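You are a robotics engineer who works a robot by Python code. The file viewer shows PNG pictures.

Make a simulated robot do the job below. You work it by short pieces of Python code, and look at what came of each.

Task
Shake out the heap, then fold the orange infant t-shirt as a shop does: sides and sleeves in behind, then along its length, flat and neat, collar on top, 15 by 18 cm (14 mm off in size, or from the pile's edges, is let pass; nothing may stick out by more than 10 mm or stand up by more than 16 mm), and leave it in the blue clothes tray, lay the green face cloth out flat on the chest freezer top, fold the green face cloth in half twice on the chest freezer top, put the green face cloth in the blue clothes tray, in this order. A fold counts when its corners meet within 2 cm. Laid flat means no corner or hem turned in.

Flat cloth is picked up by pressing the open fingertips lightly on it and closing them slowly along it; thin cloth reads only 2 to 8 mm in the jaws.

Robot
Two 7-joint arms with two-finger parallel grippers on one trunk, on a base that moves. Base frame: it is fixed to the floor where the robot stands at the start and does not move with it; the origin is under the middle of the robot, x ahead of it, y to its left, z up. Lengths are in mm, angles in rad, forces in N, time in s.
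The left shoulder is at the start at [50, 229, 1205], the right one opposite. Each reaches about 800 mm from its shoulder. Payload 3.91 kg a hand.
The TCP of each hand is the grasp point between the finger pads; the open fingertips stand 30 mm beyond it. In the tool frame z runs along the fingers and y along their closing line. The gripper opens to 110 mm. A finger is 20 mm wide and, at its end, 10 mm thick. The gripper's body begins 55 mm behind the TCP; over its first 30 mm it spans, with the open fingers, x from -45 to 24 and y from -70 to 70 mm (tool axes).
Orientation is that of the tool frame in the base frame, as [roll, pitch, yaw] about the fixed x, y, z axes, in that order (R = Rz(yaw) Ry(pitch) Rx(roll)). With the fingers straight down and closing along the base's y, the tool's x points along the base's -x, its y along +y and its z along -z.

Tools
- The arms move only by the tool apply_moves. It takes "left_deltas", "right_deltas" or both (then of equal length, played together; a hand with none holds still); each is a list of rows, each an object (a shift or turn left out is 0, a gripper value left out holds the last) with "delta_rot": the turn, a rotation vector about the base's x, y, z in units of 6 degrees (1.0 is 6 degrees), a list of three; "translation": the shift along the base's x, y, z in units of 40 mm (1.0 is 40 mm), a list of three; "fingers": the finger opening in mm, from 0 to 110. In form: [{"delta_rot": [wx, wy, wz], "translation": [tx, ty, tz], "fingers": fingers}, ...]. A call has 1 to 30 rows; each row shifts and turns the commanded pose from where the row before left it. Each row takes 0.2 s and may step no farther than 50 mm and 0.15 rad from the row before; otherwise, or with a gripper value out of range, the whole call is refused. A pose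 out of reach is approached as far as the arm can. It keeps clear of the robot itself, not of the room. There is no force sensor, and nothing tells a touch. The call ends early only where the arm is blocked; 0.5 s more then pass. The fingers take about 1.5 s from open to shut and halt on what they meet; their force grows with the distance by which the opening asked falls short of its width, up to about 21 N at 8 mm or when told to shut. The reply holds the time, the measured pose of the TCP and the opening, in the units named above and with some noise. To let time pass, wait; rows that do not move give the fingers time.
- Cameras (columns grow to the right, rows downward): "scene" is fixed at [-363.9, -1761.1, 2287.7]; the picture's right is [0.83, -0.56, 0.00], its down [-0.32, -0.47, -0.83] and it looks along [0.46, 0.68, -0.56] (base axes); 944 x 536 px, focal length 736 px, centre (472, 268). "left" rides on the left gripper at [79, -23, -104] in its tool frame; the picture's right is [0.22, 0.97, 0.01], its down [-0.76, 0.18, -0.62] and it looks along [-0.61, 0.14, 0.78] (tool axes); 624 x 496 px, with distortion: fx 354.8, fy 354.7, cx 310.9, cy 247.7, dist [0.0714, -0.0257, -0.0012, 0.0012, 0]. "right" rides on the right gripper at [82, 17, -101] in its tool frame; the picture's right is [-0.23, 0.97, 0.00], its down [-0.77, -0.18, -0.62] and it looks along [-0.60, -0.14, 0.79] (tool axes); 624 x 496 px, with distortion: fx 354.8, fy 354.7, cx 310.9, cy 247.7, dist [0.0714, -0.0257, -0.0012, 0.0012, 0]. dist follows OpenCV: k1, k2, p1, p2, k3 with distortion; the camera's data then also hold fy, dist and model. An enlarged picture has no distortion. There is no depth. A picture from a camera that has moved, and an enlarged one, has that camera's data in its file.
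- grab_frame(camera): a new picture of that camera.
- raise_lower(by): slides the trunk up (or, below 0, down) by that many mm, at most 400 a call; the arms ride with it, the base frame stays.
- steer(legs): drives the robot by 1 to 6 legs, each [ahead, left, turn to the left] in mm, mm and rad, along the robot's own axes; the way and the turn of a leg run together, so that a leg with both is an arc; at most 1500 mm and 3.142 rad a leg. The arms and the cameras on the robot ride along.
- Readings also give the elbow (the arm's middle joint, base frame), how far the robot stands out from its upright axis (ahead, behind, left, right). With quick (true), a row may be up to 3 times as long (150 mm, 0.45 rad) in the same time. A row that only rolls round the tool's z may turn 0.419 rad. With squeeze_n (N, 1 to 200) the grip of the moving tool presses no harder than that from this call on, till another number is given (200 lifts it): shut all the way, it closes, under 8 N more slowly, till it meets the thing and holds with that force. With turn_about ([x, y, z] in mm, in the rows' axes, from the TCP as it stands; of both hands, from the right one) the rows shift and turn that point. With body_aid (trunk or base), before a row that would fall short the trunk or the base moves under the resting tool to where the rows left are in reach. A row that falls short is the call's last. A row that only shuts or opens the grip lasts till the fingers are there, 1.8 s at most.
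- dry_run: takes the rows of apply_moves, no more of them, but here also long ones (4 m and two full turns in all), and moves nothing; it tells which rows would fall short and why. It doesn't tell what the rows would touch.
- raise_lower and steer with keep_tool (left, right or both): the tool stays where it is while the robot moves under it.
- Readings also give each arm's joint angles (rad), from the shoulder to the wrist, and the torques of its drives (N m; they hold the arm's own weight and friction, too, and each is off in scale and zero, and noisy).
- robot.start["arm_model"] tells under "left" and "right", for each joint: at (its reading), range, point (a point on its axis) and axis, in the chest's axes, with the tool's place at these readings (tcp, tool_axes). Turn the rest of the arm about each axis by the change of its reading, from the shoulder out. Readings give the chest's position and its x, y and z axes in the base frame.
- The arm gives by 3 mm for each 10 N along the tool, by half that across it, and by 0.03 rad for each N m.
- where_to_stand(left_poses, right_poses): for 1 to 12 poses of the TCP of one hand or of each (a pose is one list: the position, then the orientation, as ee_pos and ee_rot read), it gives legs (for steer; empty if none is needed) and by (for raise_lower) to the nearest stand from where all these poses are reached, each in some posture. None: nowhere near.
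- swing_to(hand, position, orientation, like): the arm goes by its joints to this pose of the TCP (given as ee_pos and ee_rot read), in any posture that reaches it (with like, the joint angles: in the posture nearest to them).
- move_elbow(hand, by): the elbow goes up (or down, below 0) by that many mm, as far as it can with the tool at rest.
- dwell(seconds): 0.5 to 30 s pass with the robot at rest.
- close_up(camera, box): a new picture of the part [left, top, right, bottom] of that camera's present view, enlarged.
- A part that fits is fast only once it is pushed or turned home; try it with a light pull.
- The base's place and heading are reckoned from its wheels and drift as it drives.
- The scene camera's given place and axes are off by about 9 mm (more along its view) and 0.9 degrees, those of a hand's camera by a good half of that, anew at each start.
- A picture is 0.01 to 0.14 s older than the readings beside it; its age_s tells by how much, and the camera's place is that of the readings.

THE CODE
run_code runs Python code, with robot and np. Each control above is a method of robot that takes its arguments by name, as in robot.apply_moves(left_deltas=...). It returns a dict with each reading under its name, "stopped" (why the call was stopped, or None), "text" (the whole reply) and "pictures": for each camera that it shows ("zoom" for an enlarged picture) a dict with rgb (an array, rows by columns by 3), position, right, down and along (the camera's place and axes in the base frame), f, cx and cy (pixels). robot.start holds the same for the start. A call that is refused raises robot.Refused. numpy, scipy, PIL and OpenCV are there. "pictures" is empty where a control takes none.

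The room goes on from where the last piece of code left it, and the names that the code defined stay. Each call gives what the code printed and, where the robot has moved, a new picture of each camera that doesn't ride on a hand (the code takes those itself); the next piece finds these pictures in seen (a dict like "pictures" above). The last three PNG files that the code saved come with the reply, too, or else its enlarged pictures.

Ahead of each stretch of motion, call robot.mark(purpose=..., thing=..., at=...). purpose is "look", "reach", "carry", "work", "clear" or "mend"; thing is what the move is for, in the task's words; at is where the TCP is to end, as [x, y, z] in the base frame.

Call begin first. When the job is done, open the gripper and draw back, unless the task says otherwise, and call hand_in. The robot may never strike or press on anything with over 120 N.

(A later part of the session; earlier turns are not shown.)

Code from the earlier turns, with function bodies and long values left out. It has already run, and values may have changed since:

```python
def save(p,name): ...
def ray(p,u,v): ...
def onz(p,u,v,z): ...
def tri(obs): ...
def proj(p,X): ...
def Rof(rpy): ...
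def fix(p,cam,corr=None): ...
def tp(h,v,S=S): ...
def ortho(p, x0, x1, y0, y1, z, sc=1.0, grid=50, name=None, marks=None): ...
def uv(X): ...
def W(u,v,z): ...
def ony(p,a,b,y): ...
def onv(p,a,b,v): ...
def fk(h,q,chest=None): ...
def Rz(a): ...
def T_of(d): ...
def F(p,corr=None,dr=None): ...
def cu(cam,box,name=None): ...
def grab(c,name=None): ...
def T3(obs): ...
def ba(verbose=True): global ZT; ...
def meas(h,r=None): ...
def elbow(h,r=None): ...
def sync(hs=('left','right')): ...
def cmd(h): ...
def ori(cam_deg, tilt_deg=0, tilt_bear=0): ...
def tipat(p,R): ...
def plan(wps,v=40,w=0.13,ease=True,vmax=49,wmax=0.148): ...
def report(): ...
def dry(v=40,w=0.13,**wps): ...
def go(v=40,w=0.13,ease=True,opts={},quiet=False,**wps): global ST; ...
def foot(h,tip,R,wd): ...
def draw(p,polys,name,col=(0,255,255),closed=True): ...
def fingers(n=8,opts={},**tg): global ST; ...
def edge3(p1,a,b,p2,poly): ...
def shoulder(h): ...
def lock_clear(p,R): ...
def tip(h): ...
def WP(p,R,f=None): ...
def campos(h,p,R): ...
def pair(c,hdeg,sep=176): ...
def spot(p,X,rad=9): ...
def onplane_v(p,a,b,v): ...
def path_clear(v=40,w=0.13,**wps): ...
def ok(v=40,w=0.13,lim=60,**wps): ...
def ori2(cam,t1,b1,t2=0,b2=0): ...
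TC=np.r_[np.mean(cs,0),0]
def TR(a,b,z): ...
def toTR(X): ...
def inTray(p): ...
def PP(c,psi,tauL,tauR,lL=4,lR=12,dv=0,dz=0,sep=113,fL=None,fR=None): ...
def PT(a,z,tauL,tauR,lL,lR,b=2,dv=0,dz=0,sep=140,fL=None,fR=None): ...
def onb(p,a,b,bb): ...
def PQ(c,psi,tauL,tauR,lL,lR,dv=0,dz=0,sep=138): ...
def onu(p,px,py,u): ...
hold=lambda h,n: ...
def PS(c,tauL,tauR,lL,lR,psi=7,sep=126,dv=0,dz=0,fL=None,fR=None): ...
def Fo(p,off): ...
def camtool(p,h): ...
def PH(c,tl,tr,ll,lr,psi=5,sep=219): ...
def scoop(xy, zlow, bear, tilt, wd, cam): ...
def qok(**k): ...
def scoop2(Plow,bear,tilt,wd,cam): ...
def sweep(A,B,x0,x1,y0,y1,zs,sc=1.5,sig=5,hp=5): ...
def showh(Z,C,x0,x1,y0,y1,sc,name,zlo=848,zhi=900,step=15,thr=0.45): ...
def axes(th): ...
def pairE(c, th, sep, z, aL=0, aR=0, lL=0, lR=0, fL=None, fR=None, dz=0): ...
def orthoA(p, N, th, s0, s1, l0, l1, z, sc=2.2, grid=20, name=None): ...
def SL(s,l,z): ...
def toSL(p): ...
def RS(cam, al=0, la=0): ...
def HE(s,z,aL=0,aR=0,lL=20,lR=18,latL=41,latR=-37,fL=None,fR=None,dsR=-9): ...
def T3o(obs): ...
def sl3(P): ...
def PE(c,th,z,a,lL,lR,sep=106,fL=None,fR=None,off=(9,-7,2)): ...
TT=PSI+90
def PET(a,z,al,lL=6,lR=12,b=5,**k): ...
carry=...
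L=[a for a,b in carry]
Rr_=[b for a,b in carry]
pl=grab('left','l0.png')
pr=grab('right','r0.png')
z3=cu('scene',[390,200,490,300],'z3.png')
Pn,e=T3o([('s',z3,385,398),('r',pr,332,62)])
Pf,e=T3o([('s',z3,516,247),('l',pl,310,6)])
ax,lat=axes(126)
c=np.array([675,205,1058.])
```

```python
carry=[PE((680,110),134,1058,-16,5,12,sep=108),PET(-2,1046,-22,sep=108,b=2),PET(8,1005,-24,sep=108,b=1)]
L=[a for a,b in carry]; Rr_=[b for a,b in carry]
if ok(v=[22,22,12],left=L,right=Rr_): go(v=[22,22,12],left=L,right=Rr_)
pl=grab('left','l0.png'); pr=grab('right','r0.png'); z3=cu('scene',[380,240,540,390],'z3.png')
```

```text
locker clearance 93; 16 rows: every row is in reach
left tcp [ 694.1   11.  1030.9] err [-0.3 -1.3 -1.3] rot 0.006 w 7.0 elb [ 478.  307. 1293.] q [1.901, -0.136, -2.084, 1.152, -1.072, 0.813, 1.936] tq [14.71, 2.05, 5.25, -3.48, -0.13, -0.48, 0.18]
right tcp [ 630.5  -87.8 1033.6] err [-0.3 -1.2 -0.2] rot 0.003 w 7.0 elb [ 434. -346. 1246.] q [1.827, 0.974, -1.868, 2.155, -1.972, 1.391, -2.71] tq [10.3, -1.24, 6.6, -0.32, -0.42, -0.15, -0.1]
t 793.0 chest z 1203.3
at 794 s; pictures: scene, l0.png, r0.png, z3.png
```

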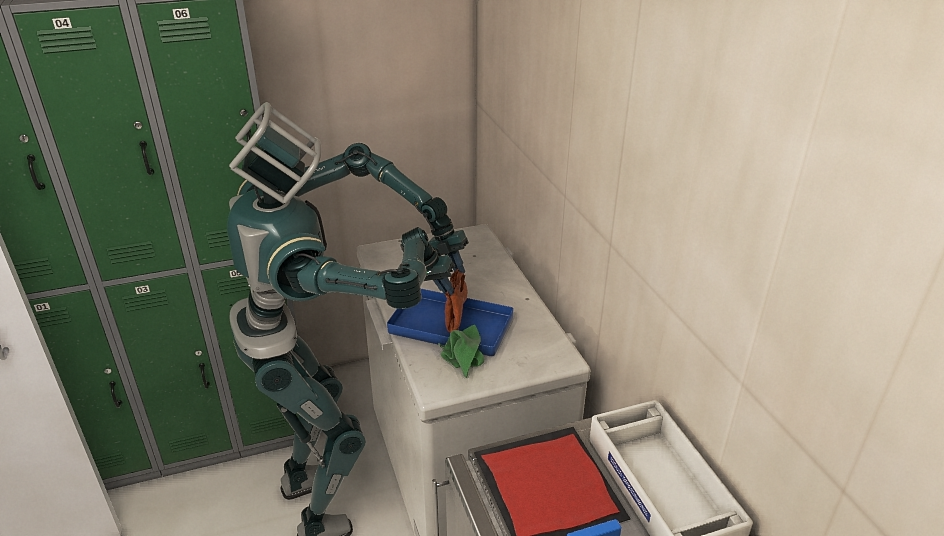

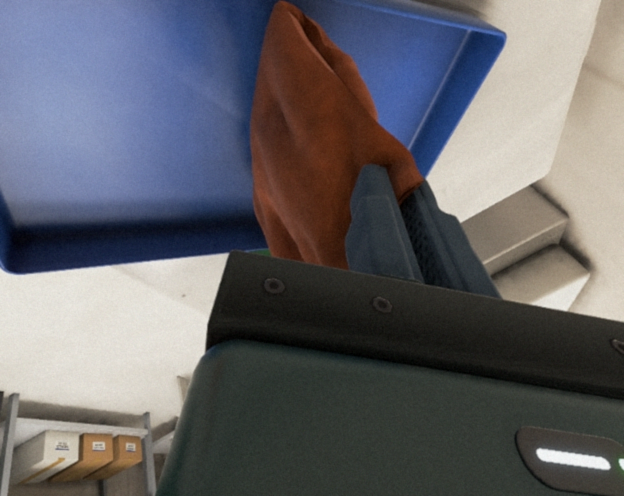

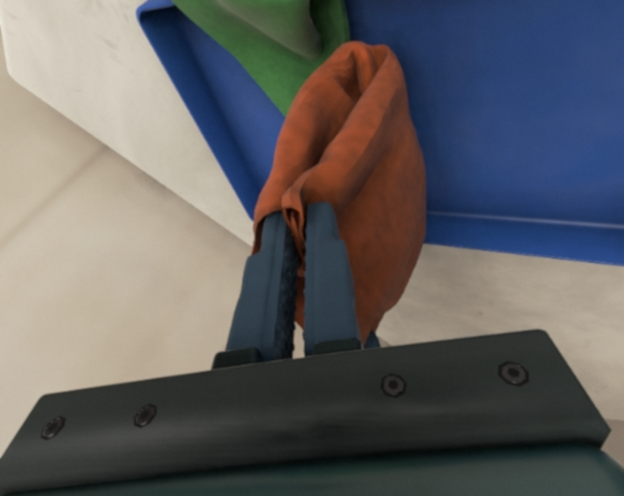

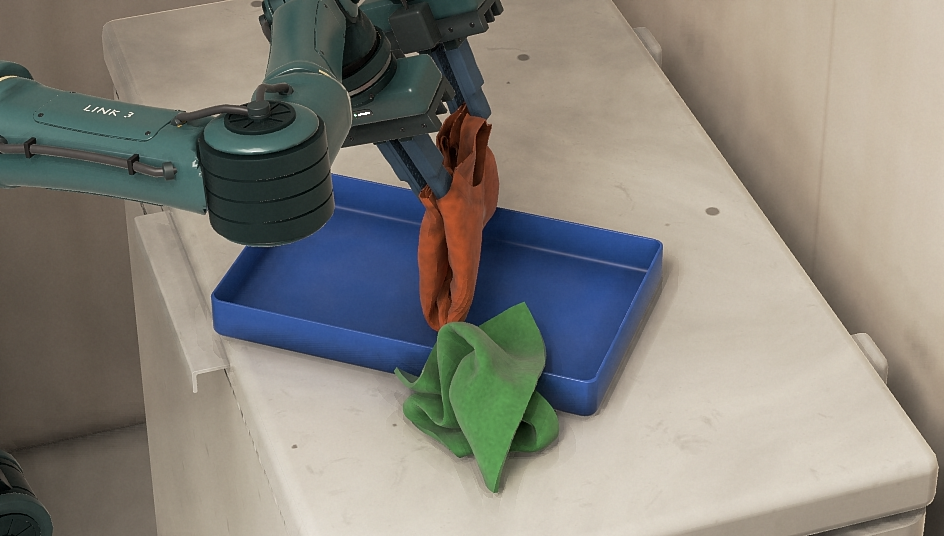

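```python
OFFR2=np.array([8.,-5,0])
Pn,e=T3o([('s',z3,443,331),('r',pr,360,42)]); print(toTR(Pn),Pn[2],e)
for z in (862,870,880): print(z,toTR(onz(F(pl),283,2,z)),toTR(onz(Fo(pr,OFFR2),360,42,z)))
print('rim far by left',[toTR(onz(F(pl),x,y,886)) for x,y in [(400,10),(460,22),(503,33)]])
print('rim -a by left',[toTR(onz(F(pl),x,y,886)) for x,y in [(8,272),(120,263),(230,254)]])
print('green edge',[toTR(onz(Fo(pr,OFFR2),x,y,z)) for x,y in [(348,5),(348,35)] for z in (860,885)])
```

```text
[ 24.70326438 -68.2405578  873.7       ] 873.7 [4.0, 4.0]
862 [  1.354189   82.6941563 862.       ] [ 25.83239326 -66.80247067 862.        ]
870 [ -1.64286982  84.41306293 870.        ] [ 22.91196305 -70.12590656 870.        ]
880 [ -5.38919335  86.56169622 880.        ] [ 19.26142528 -74.28020142 880.        ]
rim far by left [array([ 66.898072  ,  95.22368011, 886.        ]), array([116.1657961,  95.2950297, 886.       ]), array([158.41491782,  93.82482839, 886.        ])]
rim -a by left [array([-174.98536625, -104.41783715,  886.        ]), array([-107.4400304 , -106.92661649,  886.        ]), array([ -20.19372715, -110.03762684,  886.        ])]
green edge [array([ 30.76667192, -87.00258069, 860.        ]), array([ 21.19337611, -95.15248565, 885.        ]), array([ 33.76219553, -70.95874581, 860.        ]), array([ 23.87044134, -80.81429366, 885.        ])]
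at 794 s; pictures: none, as the robot has not moved
```

```python
lay=[PET(2,992,-25,sep=108,b=-8),PET(-8,978,-28,sep=108,b=-8),PET(-38,958,-33,sep=108,b=-7),PET(-72,930,-38,sep=108,b=-6),PET(-96,900,-42,sep=108,b=-5)]
L=[a for a,b in lay]; Rr_=[b for a,b in lay]
if ok(v=10,left=L,right=Rr_): go(v=10,left=L,right=Rr_)
pl=grab('left','l0.png'); pr=grab('right','r0.png'); z3=cu('scene',[380,260,500,360],'z3.png')
```

```text
locker clearance 91; 18 rows: every row is in reach
left tcp [602.5  75.  921.6] err [-0.3 -1.8 -0.5] rot 0.008 w 6.8 elb [ 479.  428. 1209.] q [1.625, 0.257, -2.094, 1.85, -2.489, 0.627, 2.981] tq [13.43, 0.62, 6.38, -0.02, -0.38, -0.22, 0.09]
right tcp [539.  -22.2 924.2] err [-0.6 -0.5  0.5] rot 0.001 w 6.8 elb [ 514. -232. 1177.] q [1.513, 0.525, -2.108, 2.323, -2.524, 1.784, -2.011] tq [10.69, 0.05, 5.24, 1.37, -0.3, 0.46, -0.17]
t 797.7 chest z 1203.1
at 798 s; pictures: scene, l0.png, r0.png, z3.png
```

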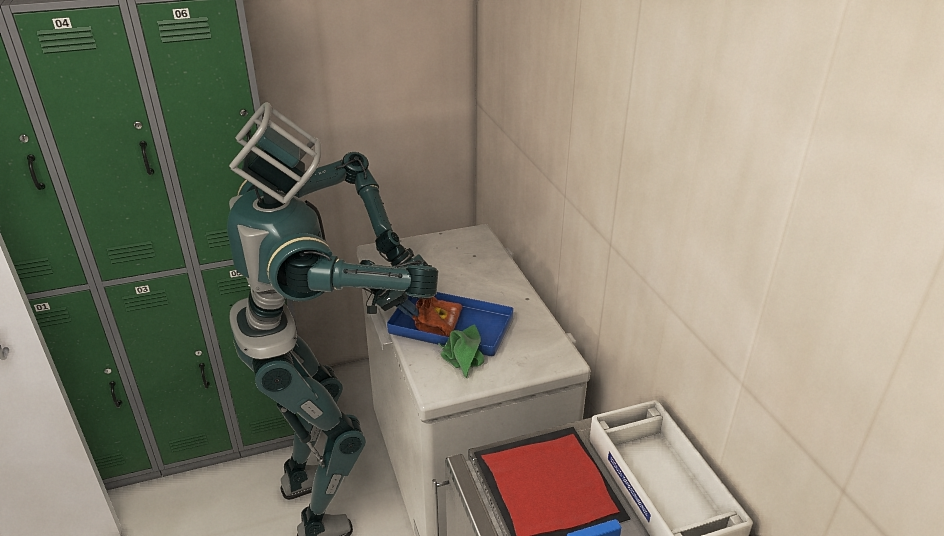

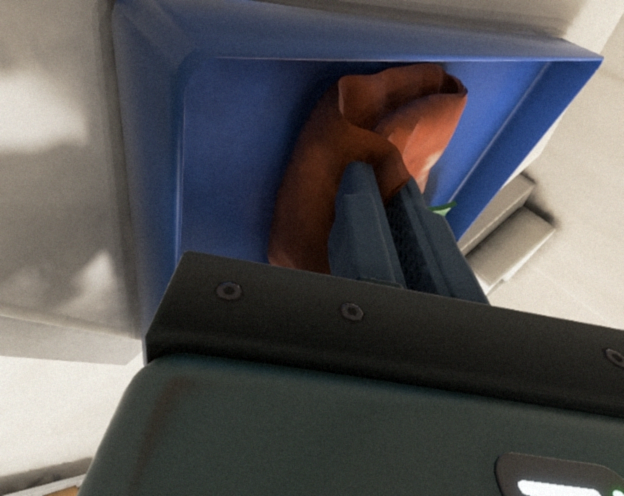

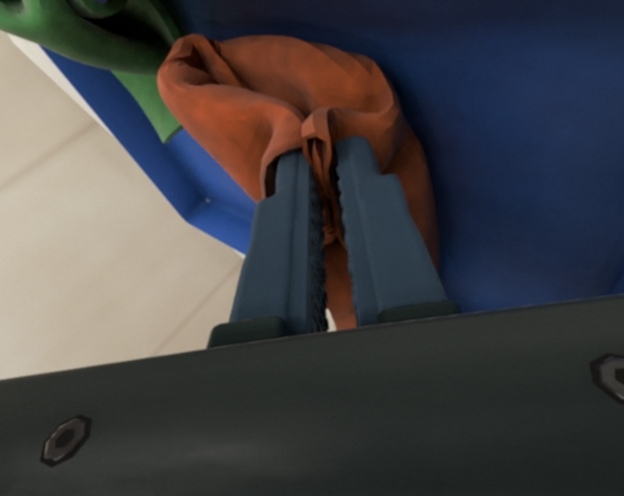

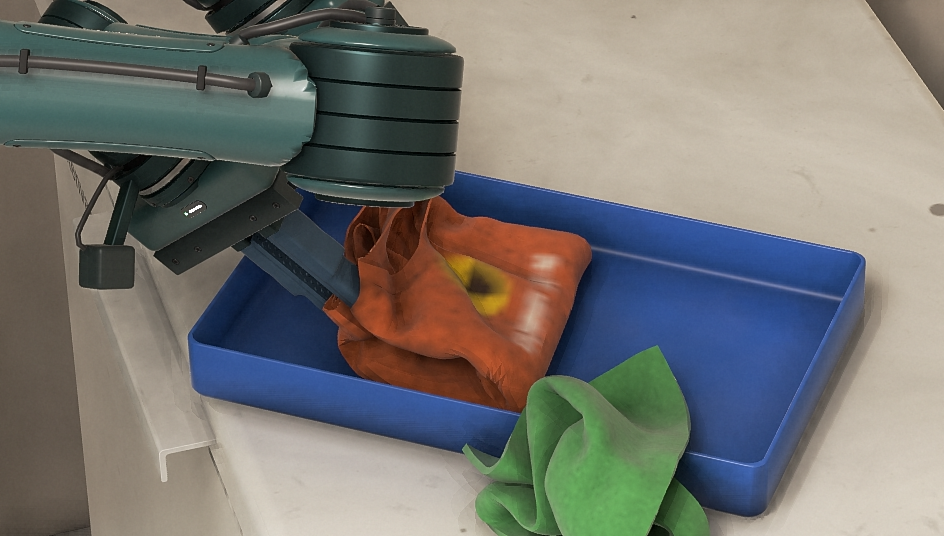

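```python
def orthoT(p,z,name,a0=-200,a1=200,b0=-130,b1=130,sc=2.4):
    # tray view: right = +a, up = +b ; labels on top give -a
    return orthoA(p,TC[:2],TT,-a1,-a0,b0,b1,z,sc,name=name)
orthoT(F(z3),866,'o1.png')
print([ (j['range']) for j in robot.start['arm_model']['left']['joints']] if 'joints' in robot.start['arm_model']['left'] else robot.start['arm_model']['left'].keys())
lay=[PET(-110,886,-43,lL=5,sep=108,b=-5),PET(-120,872,-43,lL=5,sep=108,b=-5)]
L=[a for a,b in lay]; Rr_=[b for a,b in lay]
print(ok(v=8,left=L,right=Rr_))
```

```text
dict_keys(['at', 'range', 'point', 'axis', 'slides', 'tcp', 'tool_axes'])
locker clearance 87; 6 rows: every row is in reach
True
at 798 s; pictures: scene, o1.png
```

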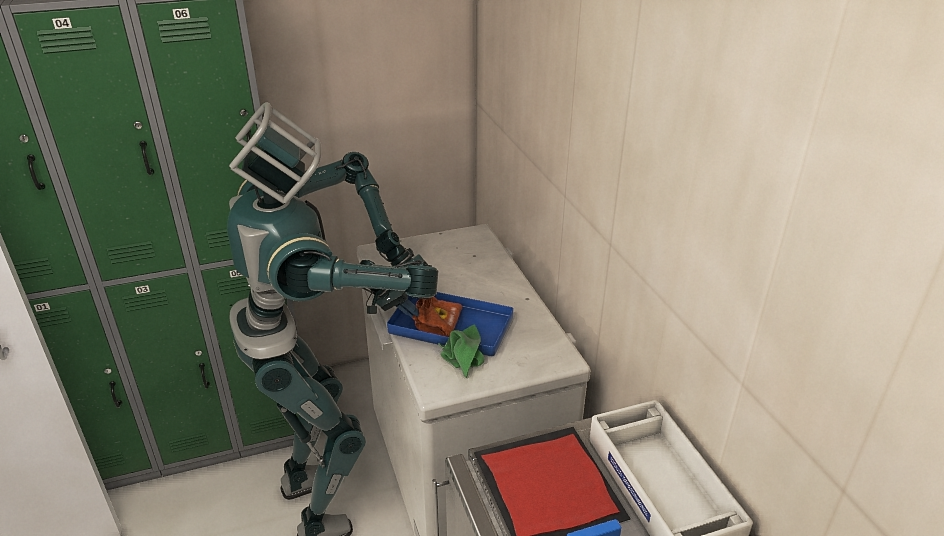

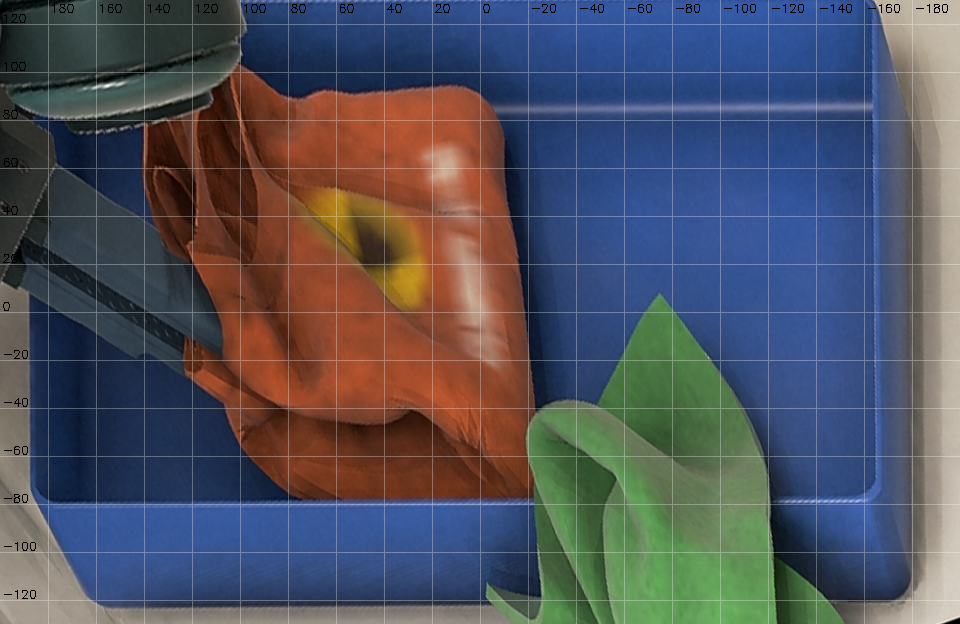

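```python
def PET2(aL,aR,z,al,lL=5,lR=12,sep=108,b=-5,fL=None,fR=None,dzR=0):
    l,_=PET(aL,z,al,lL,lR,b=b,sep=sep,fL=fL); _,r_=PET(aR,z+dzR,al,lL,lR,b=b,sep=sep,fR=fR); return l,r_
lay=[PET2(-109,-112,887,-43,sep=110),PET2(-118,-123,874,-43,sep=112)]
L=[a for a,b in lay]; Rr_=[b for a,b in lay]
if ok(v=7,left=L,right=Rr_): go(v=7,left=L,right=Rr_)
pl=grab('left','l0.png'); pr=grab('right','r0.png'); z3=cu('scene',[380,260,500,360],'z3.png')
```

```text
locker clearance 87; 7 rows: every row is in reach
left tcp [585.9  90.6 894.7] err [-0.2 -1.3 -1.1] rot 0.007 w 7.0 elb [ 458.  463. 1138.] q [1.372, 0.384, -1.923, 1.901, -2.613, 0.759, 2.82] tq [12.33, 0.49, 6.44, 1.29, -0.39, -0.05, 0.06]
right tcp [516.6  -7.4 897.6] err [-0.3 -1.2  0.3] rot 0.005 w 7.0 elb [ 524. -195. 1159.] q [1.459, 0.398, -2.183, 2.29, -2.548, 1.827, -1.874] tq [10.56, 0.76, 5.0, 2.26, -0.21, 0.52, -0.18]
t 799.6 chest z 1202.6
at 800 s; pictures: scene, l0.png, r0.png, z3.png
```

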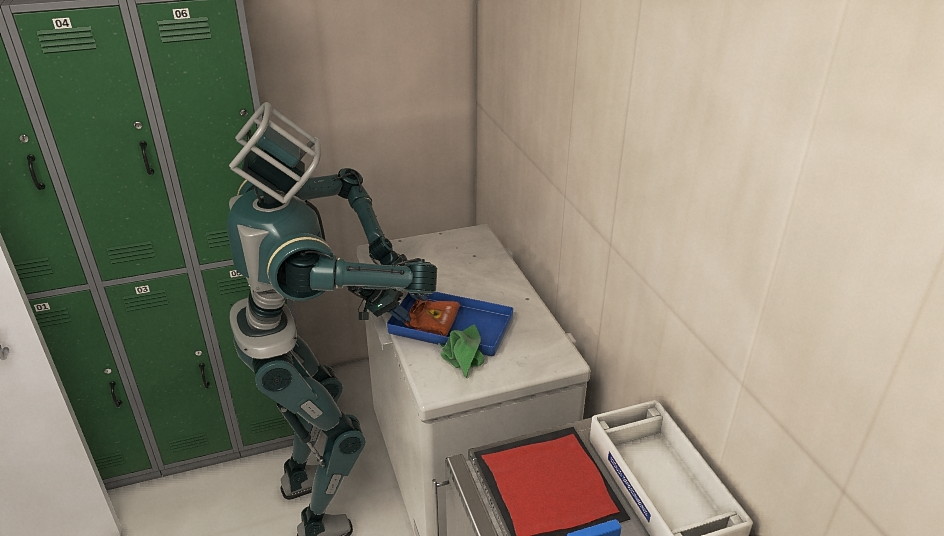

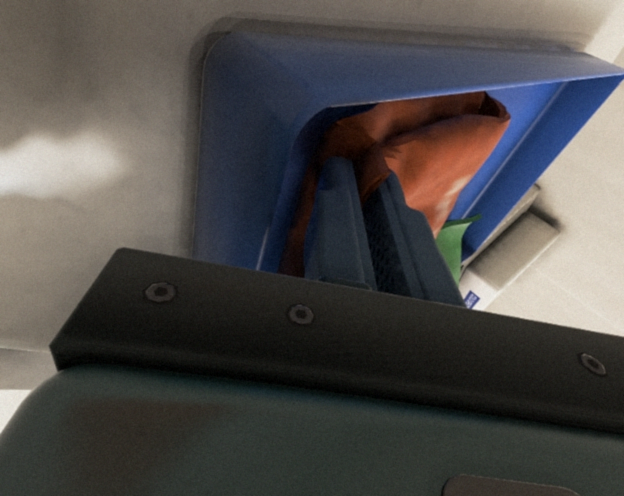

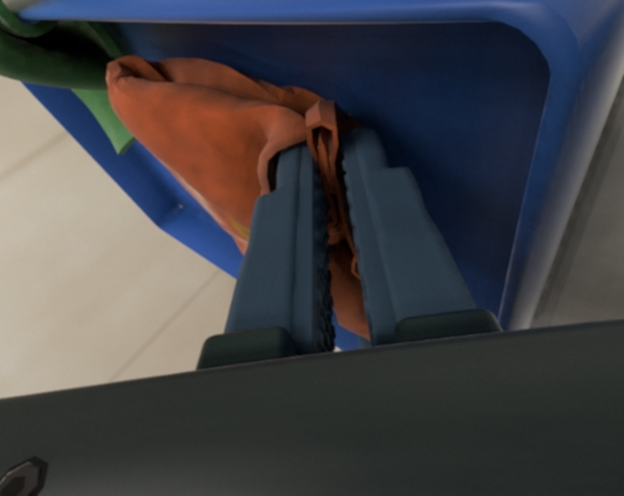

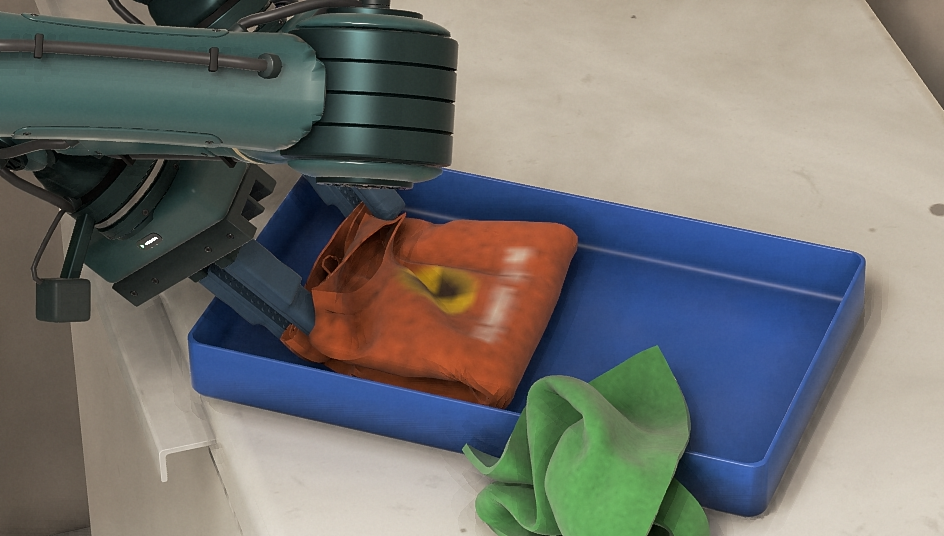

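```python
rel=[PET2(-113,-118,877,-43,sep=112,fL=22,fR=22),PET2(-131,-136,893,-43,sep=114,fL=22,fR=22),PET2(-152,-157,922,-40,sep=120,fL=22,fR=22),PET2(-150,-155,965,-30,sep=130,fL=22,fR=22)]
L=[a for a,b in rel]; Rr_=[b for a,b in rel]
if ok(v=[3,7,12,18],left=L,right=Rr_):
    robot.mark(purpose='clear',thing='orange infant t-shirt',at=W(*L[-1][0]).tolist())
    go(v=[3,7,12,18],left=L,right=Rr_)
pl=grab('left','l0.png'); pr=grab('right','r0.png'); z3=cu('scene',[380,260,500,360],'z3.png')
```

```text
locker clearance 80; 12 rows: every row is in reach
left tcp [570.3 114.2 989.2] err [-0.7 -1.3 -1.7] rot 0.006 w 22.0 elb [ 457.  480. 1183.] q [1.506, 0.447, -1.672, 2.007, -2.028, 1.07, 2.485] tq [11.8, 0.45, 6.67, -0.01, -0.43, -0.32, 0.11]
right tcp [490.3   2.2 992. ] err [-0.  -0.7 -0.4] rot 0.005 w 22.0 elb [ 514. -223. 1258.] q [1.794, 0.496, -2.002, 2.503, -2.096, 1.646, -1.901] tq [9.33, 0.58, 4.7, 0.2, -0.36, 0.21, -0.15]
t 803.0 chest z 1203.5
at 803 s; pictures: scene, l0.png, r0.png, z3.png
```

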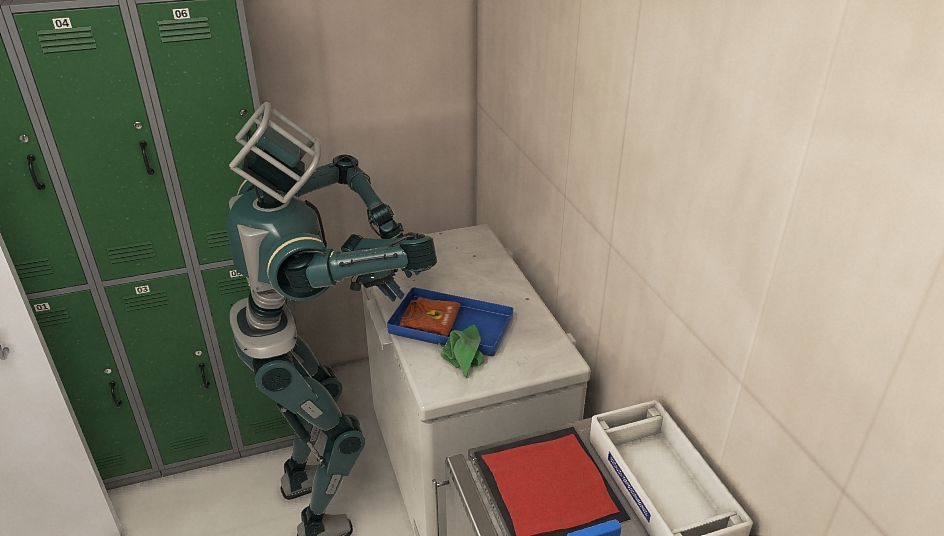

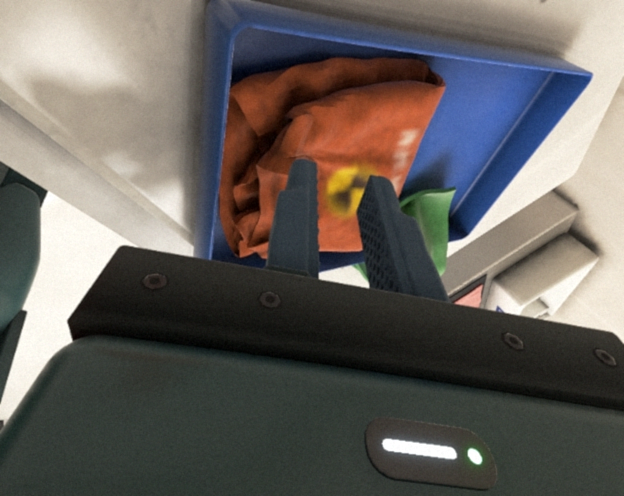

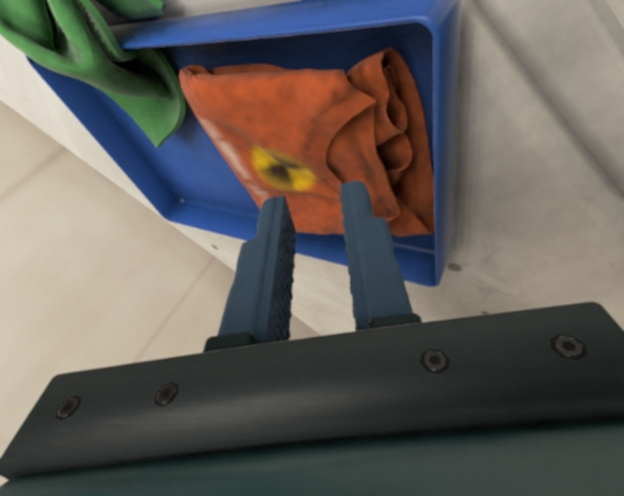

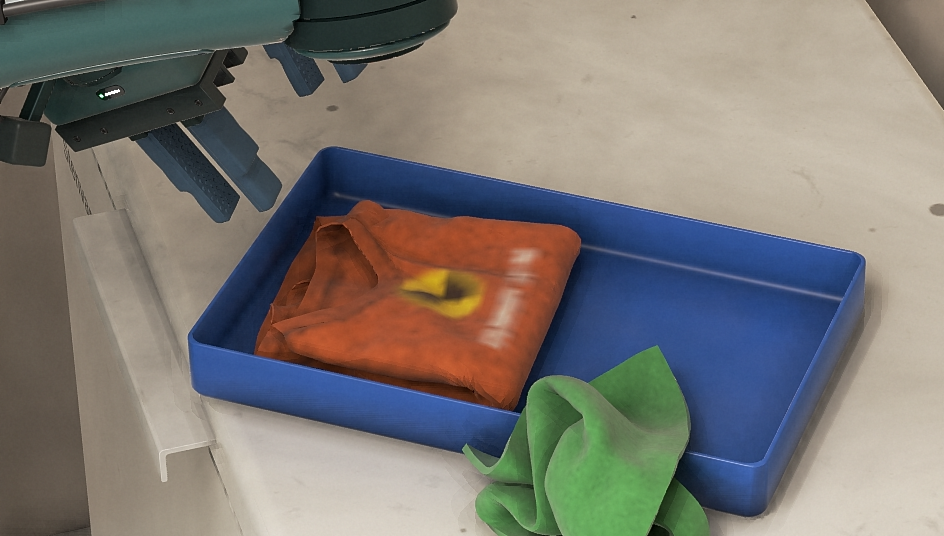

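```python
z1=cu('right',[165,20,465,258],'z1.png'); z2=cu('left',[195,30,485,262],'z2.png'); z3=cu('scene',[392,285,472,345],'z3.png')
```

```text
at 803 s; pictures: z1.png, z2.png, z3.png
```

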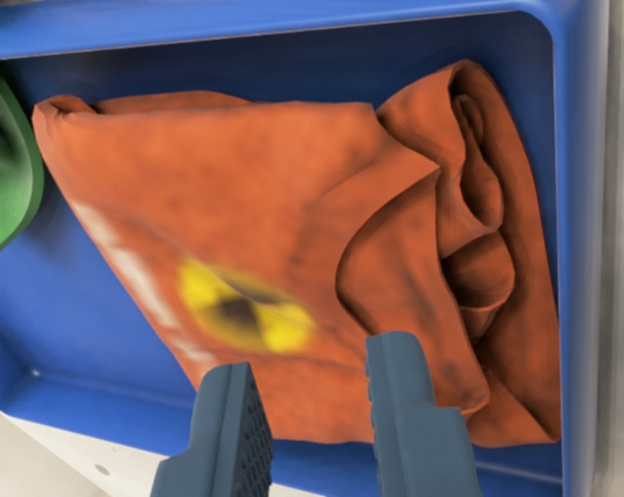

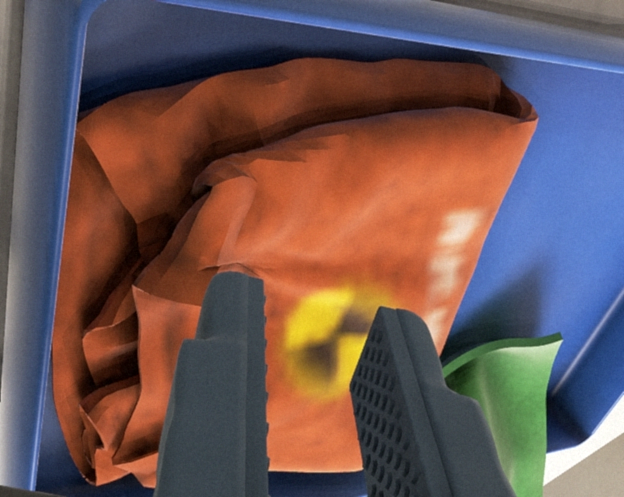

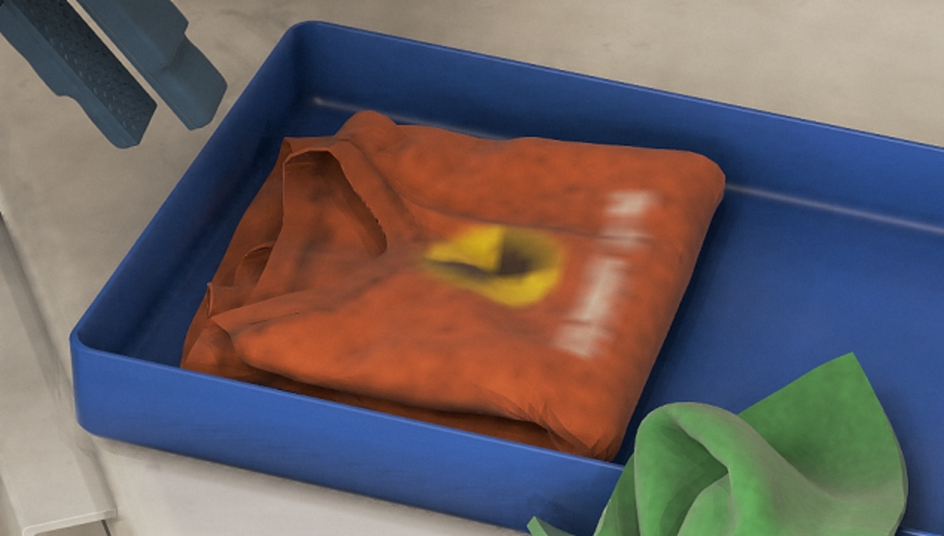

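```python
orthoT(F(z2),866,'o1.png',a1=50,b0=-115,b1=115,sc=3.2); orthoT(Fo(z1,OFFR2),866,'o2.png',a1=50,b0=-115,b1=115,sc=3.2); orthoT(F(z3),866,'o3.png',a1=50,b0=-115,b1=115,sc=3.2)
print(toTR(F(z2)['position']),toTR(F(z1)['position']))
```

```text
[-240.50878755  141.12728868 1063.28250648] [-216.13345628 -173.16270887 1051.31565572]
at 803 s; pictures: o1.png, o2.png, o3.png
```

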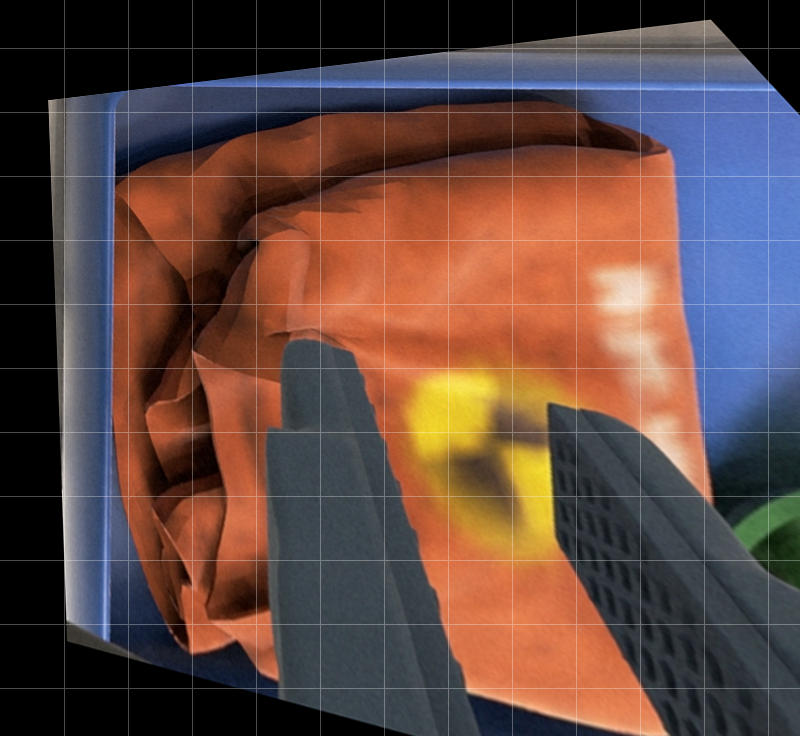

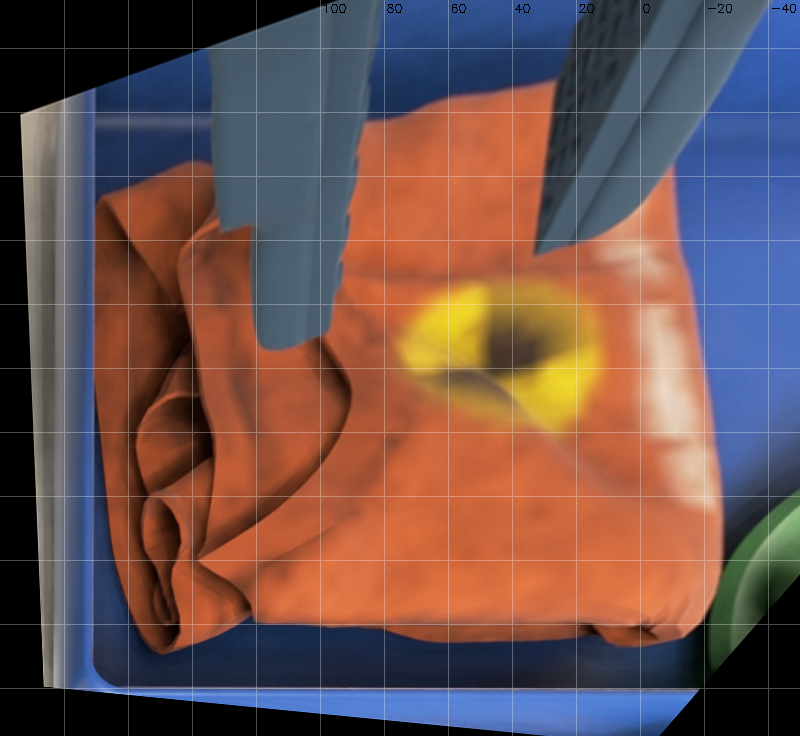

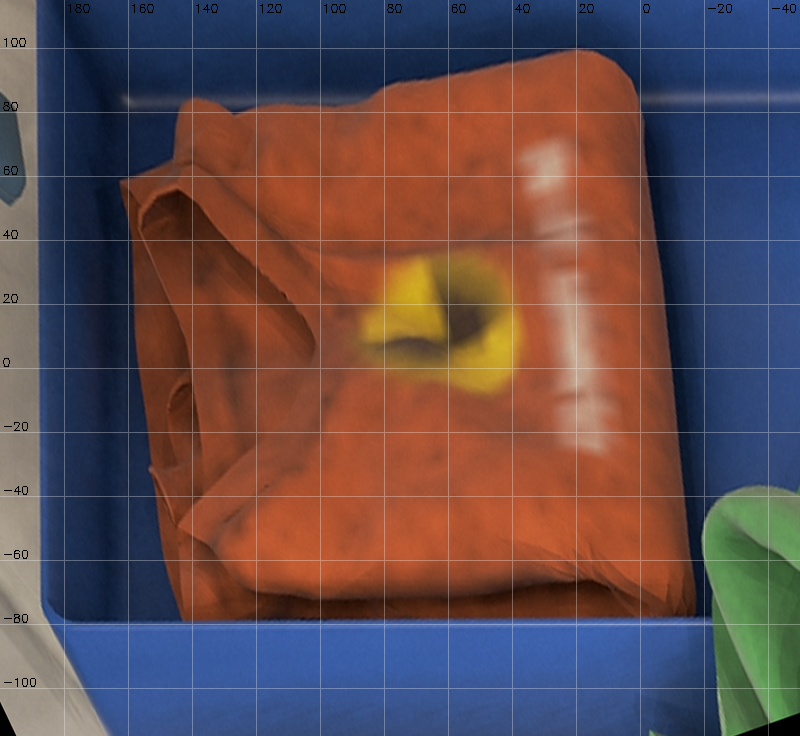

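```python
for name,obs in dict(
  neartab=[('s',z3,211,318),('r',z1,441,168),('l',z2,117,458)],
  fartab=[('s',z3,283,139),('r',z1,487,393),('l',z2,135,287)],
  farbump=[('s',z3,362,113),('l',z2,212,172)],
  nearsh=[('s',z3,241,356),('r',z1,374,105)],
  nearhem=[('s',z3,182,368),('r',z1,465,60),('l',z2,95,484)],
  farhem=[('r',z1,557,440),('l',z2,80,125)],
  neckV=[('s',z3,386,250),('r',z1,337,280)],
  logo=[('s',z3,500,256),('r',z1,245,310),('l',z2,338,341)],
  farfold=[('s',z3,722,178),('l',z2,537,118)],
  nearfold=[('s',z3,615,455),('r',z1,36,105)]).items():
    P,e=T3o(obs); print(name,toTR(P).round(0),e)
def toT(p):
    ax,lat=axes(TT); Rm=np.array([lat,ax,[0,0,1.]]); q=dict(p)
    for k in ('right','down','along'): q[k]=Rm@np.array(p[k])
    q['position']=Rm@(np.array(p['position'])-np.array([TC[0],TC[1],0])); return q
Z,C=sweep(toT(Fo(z1,OFFR2)),toT(F(z3)),-110,110,-40,180,np.arange(850,905,1.5))
showh(Z,C,-110,110,-40,180,1.5,'h1.png')
Z,C=sweep(toT(F(z2)),toT(F(z3)),-110,110,-40,180,np.arange(850,905,1.5))
showh(Z,C,-110,110,-40,180,1.5,'h2.png')
```

```text
neartab [-140.  -63.  875.] [2.5, 3.2, 1.3]
fartab [-149.   20.  887.] [7.5, 7.1, 0.8]
farbump [-131.   55.  886.] [1.5, 1.5]
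nearsh [-122.  -78.  872.] [3.7, 3.7]
nearhem [-144.  -85.  867.] [4.9, 6.3, 2.1]
farhem [-165.   56.  864.] [2.9, 2.9]
neckV [-95. -15. 876.] [6.9, 6.9]
logo [-57.  -9. 883.] [6.7, 2.7, 4.7]
farfold [  0.  73. 875.] [2.8, 2.8]
nearfold [ 18. -80. 866.] [4.1, 4.1]
at 803 s; pictures: h1.png, h2.png
```

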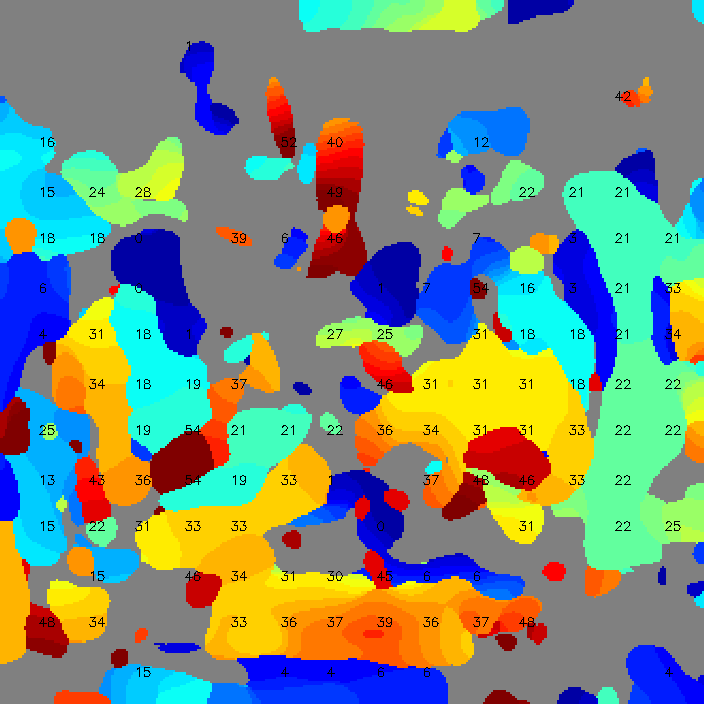

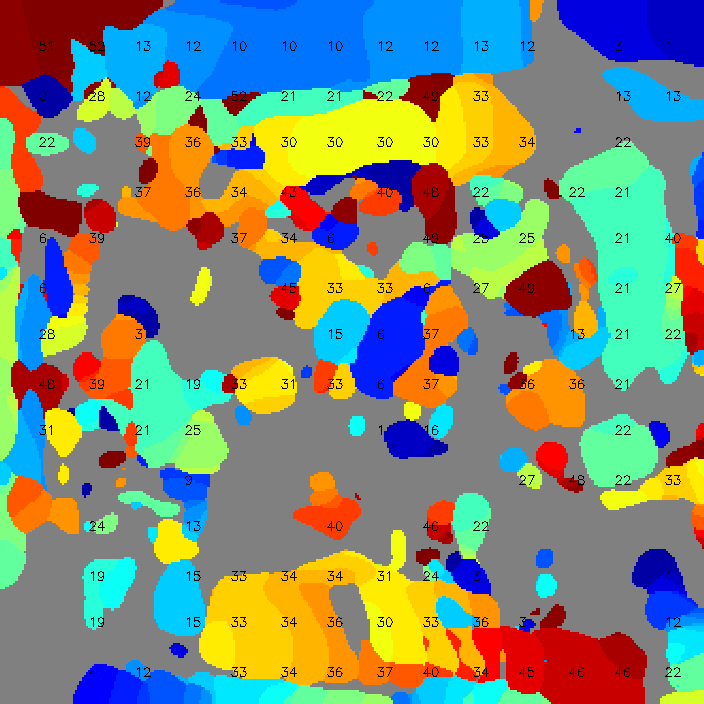

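```python
def TL(a,b,z,al=0,l=5,f=None,yaw=0): return WP(TR(a,b,z),ori2(TT-90+yaw,al,TT,l,TT+90),f)
def TRr(a,b,z,al=0,l=12,f=None,yaw=0): return WP(TR(a,b,z)+np.array([8,-5,2.]),ori2(TT+90+yaw,al,TT,l,TT-90),f)
L=[TL(-133,46,925,-10,5,38),TL(-131,43,897,-4,5,38)]
Rr_=[TRr(-130,-70,925,-12,12,42),TRr(-126,-70,893,-7,12,42)]
if ok(v=[14,10],left=L,right=Rr_):
    robot.mark(purpose='mend',thing='orange infant t-shirt',at=W(*L[-1][0]).tolist())
    go(v=[14,10],left=L,right=Rr_)
pl=grab('left','l0.png'); pr=grab('right','r0.png'); z3=cu('scene',[392,285,472,345],'z3.png')
```

```text
locker clearance 88; 8 rows: every row is in reach
left tcp [585.   81.2 925.4] err [-0.5 -1.3 -1.4] rot 0.004 w 37.2 elb [ 487.  382. 1165.] q [1.454, 0.113, -1.712, 1.492, -1.642, 1.302, 2.197] tq [14.07, -0.59, 6.77, 0.55, -0.11, -0.11, 0.14]
right tcp [520.9 -21.7 923.4] err [ 0.2 -1.4 -0.7] rot 0.008 w 42.0 elb [ 464. -318. 1215.] q [1.669, 0.85, -2.066, 2.316, -2.072, 1.15, -2.349] tq [10.22, 0.28, 5.66, 1.23, -0.16, -0.12, -0.08]
t 805.2 chest z 1203.5
at 805 s; pictures: scene, l0.png, r0.png, z3.png
```

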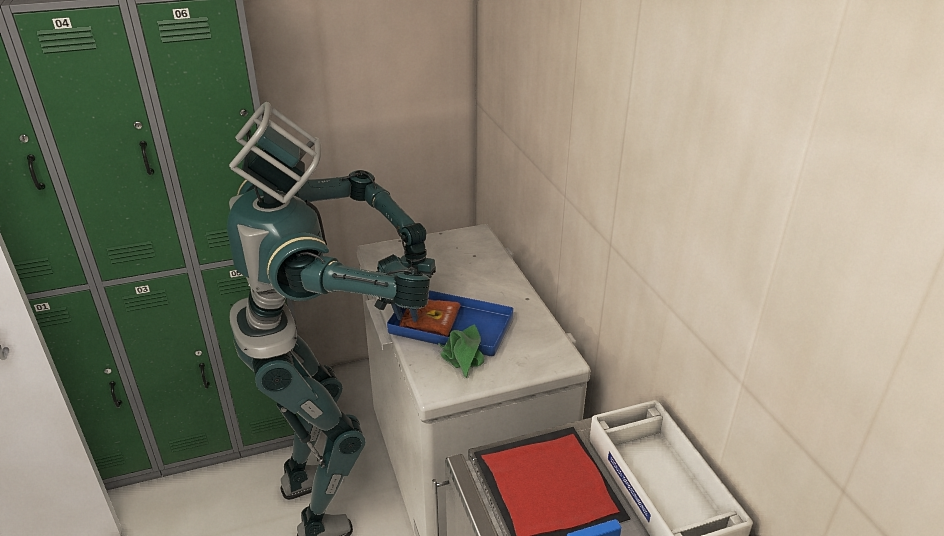

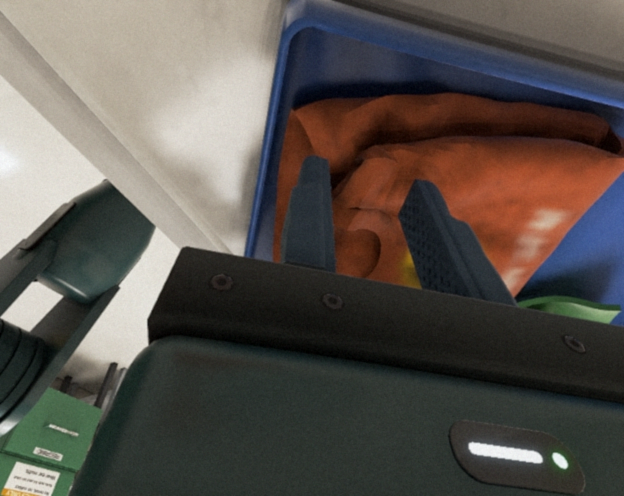

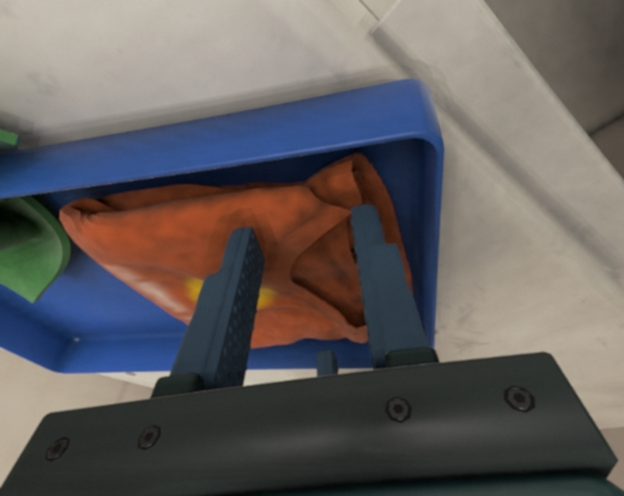

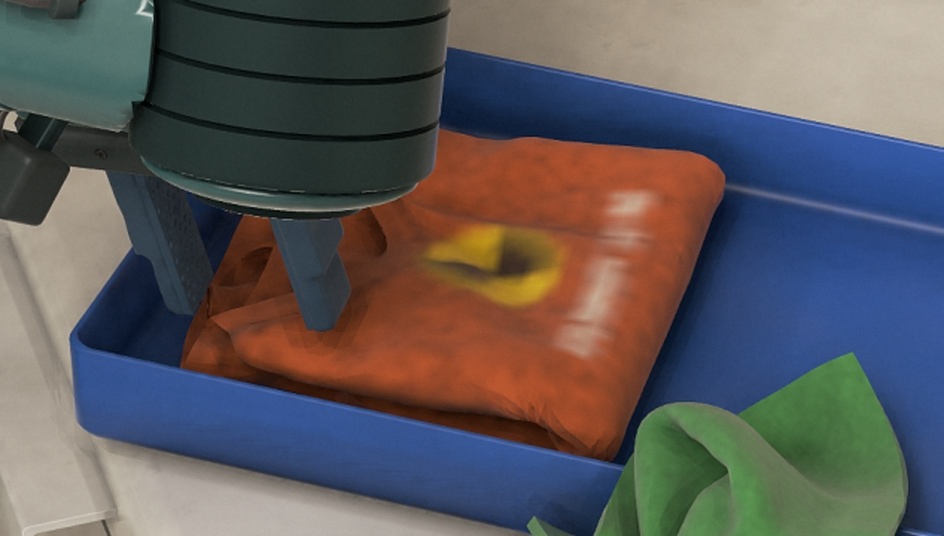

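```python
z4=cu('right',[250,120,430,263],'z4.png'); z5=cu('left',[260,80,460,239],'z5.png')
print(toTR(tip('left')),toTR(tip('right')))
```

```text
[-131.   43.  897.] [-116.62353365  -68.95986596  895.        ]
at 805 s; pictures: z4.png, z5.png
```

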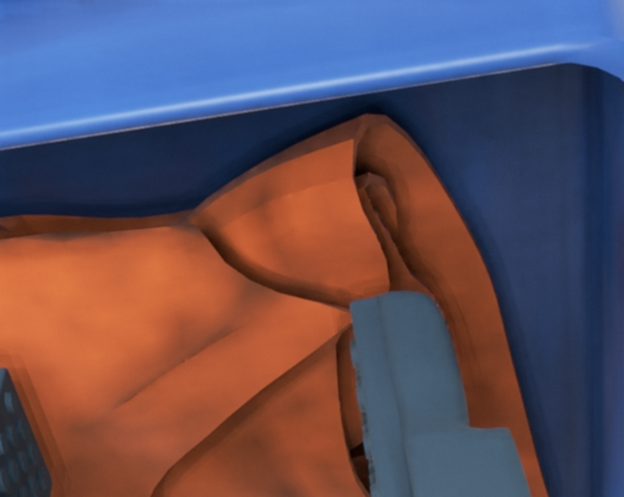

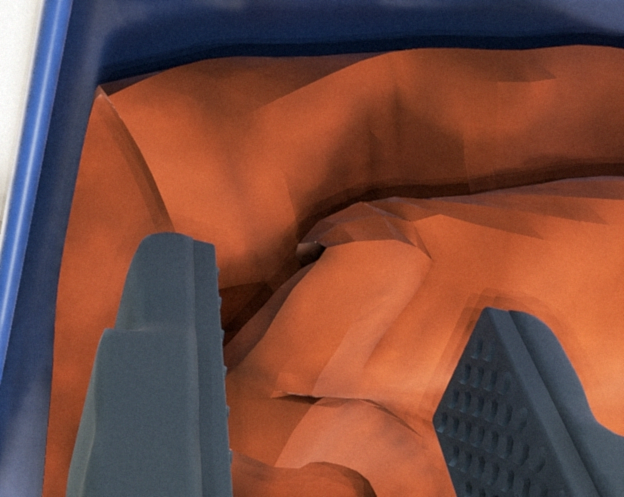

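```python
for name,obs in dict(farsh=[(z5,301,247),(z2,193,190)],farpleat=[(z5,275,396),(z2,197,270)],farhem=[(z5,101,90),(z2,80,126)],faredge=[(z5,405,50),(z2,300,58)],
  neartab=[(z4,354,308),(z1,441,168)],nearsh=[(z4,197,222),(z1,374,105)],flap=[(z4,356,177),(z1,455,98)],nearhem=[(z4,372,115),(z1,466,60)],V=[(z4,152,497),(z1,337,275)]).items():
    P,e=T3(obs); print(name,toTR(P).round(0),e)
```

```text
farsh [-135.   47.  882.] [0.1, 0.1]
farpleat [-134.   28.  892.] [0.1, 0.1]
farhem [-167.   61.  876.] [0.2, 0.2]
faredge [-150.   98.  937.] [3.1, 3.1]
neartab [-134.  -65.  875.] [0.6, 0.6]
nearsh [-117.  -81.  873.] [0.4, 0.4]
flap [-137.  -79.  866.] [0.7, 0.7]
nearhem [-140.  -88.  865.] [0.4, 0.4]
V [-95. -29. 878.] [2.1, 2.1]
at 805 s; pictures: none, as the robot has not moved
```

```python
L=[TL(-130,40,873,-4,5,42),TL(-133,40,873,-4,5,0)]
Rr_=[TRr(-127,-69,866,-7,12,44),TRr(-129,-69,867,-7,12,0)]
go(v=7,left=L[:1],right=Rr_[:1],quiet=True)
go(v=0.45,left=L[1:],right=Rr_[1:],ease=False)
L=[TL(-134,41,902,-8,5)]; Rr_=[TRr(-130,-69,898,-9,12)]
go(v=8,left=L,right=Rr_)
pl=grab('left','l0.png'); pr=grab('right','r0.png'); z3=cu('scene',[392,285,472,345],'z3.png')
```

```text
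left tcp [581.7  79.8 901.6] err [-0.4 -1.6 -1.2] rot 0.007 w 2.4 elb [ 486.  378. 1152.] q [1.415, 0.099, -1.742, 1.477, -1.682, 1.271, 2.206] tq [13.88, -0.37, 6.54, 0.46, -0.01, -0.04, 0.08]
right tcp [518.5 -18.9 897.2] err [-0.4 -1.3 -0.9] rot 0.011 w 2.6 elb [ 470. -311. 1200.] q [1.597, 0.819, -2.089, 2.285, -2.161, 1.129, -2.309] tq [9.24, -0.36, 5.35, 1.59, -0.16, -0.14, -0.08]
t 814.5 chest z 1203.5
left tcp [580.2  82.7 930.5] err [-0.1 -1.4 -1.1] rot 0.003 w 2.4 elb [ 486.  395. 1171.] q [1.478, 0.157, -1.73, 1.59, -1.693, 1.239, 2.262] tq [13.06, 0.08, 6.5, 0.08, -0.2, -0.18, 0.13]
right tcp [517.3 -18.3 928.4] err [-0.  -2.  -0.6] rot 0.004 w 2.6 elb [ 468. -314. 1215.] q [1.669, 0.831, -2.051, 2.34, -2.089, 1.196, -2.313] tq [9.85, 0.2, 5.67, 0.99, -0.14, -0.15, -0.15]
t 815.9 chest z 1202.6
at 816 s; pictures: scene, l0.png, r0.png, z3.png
```

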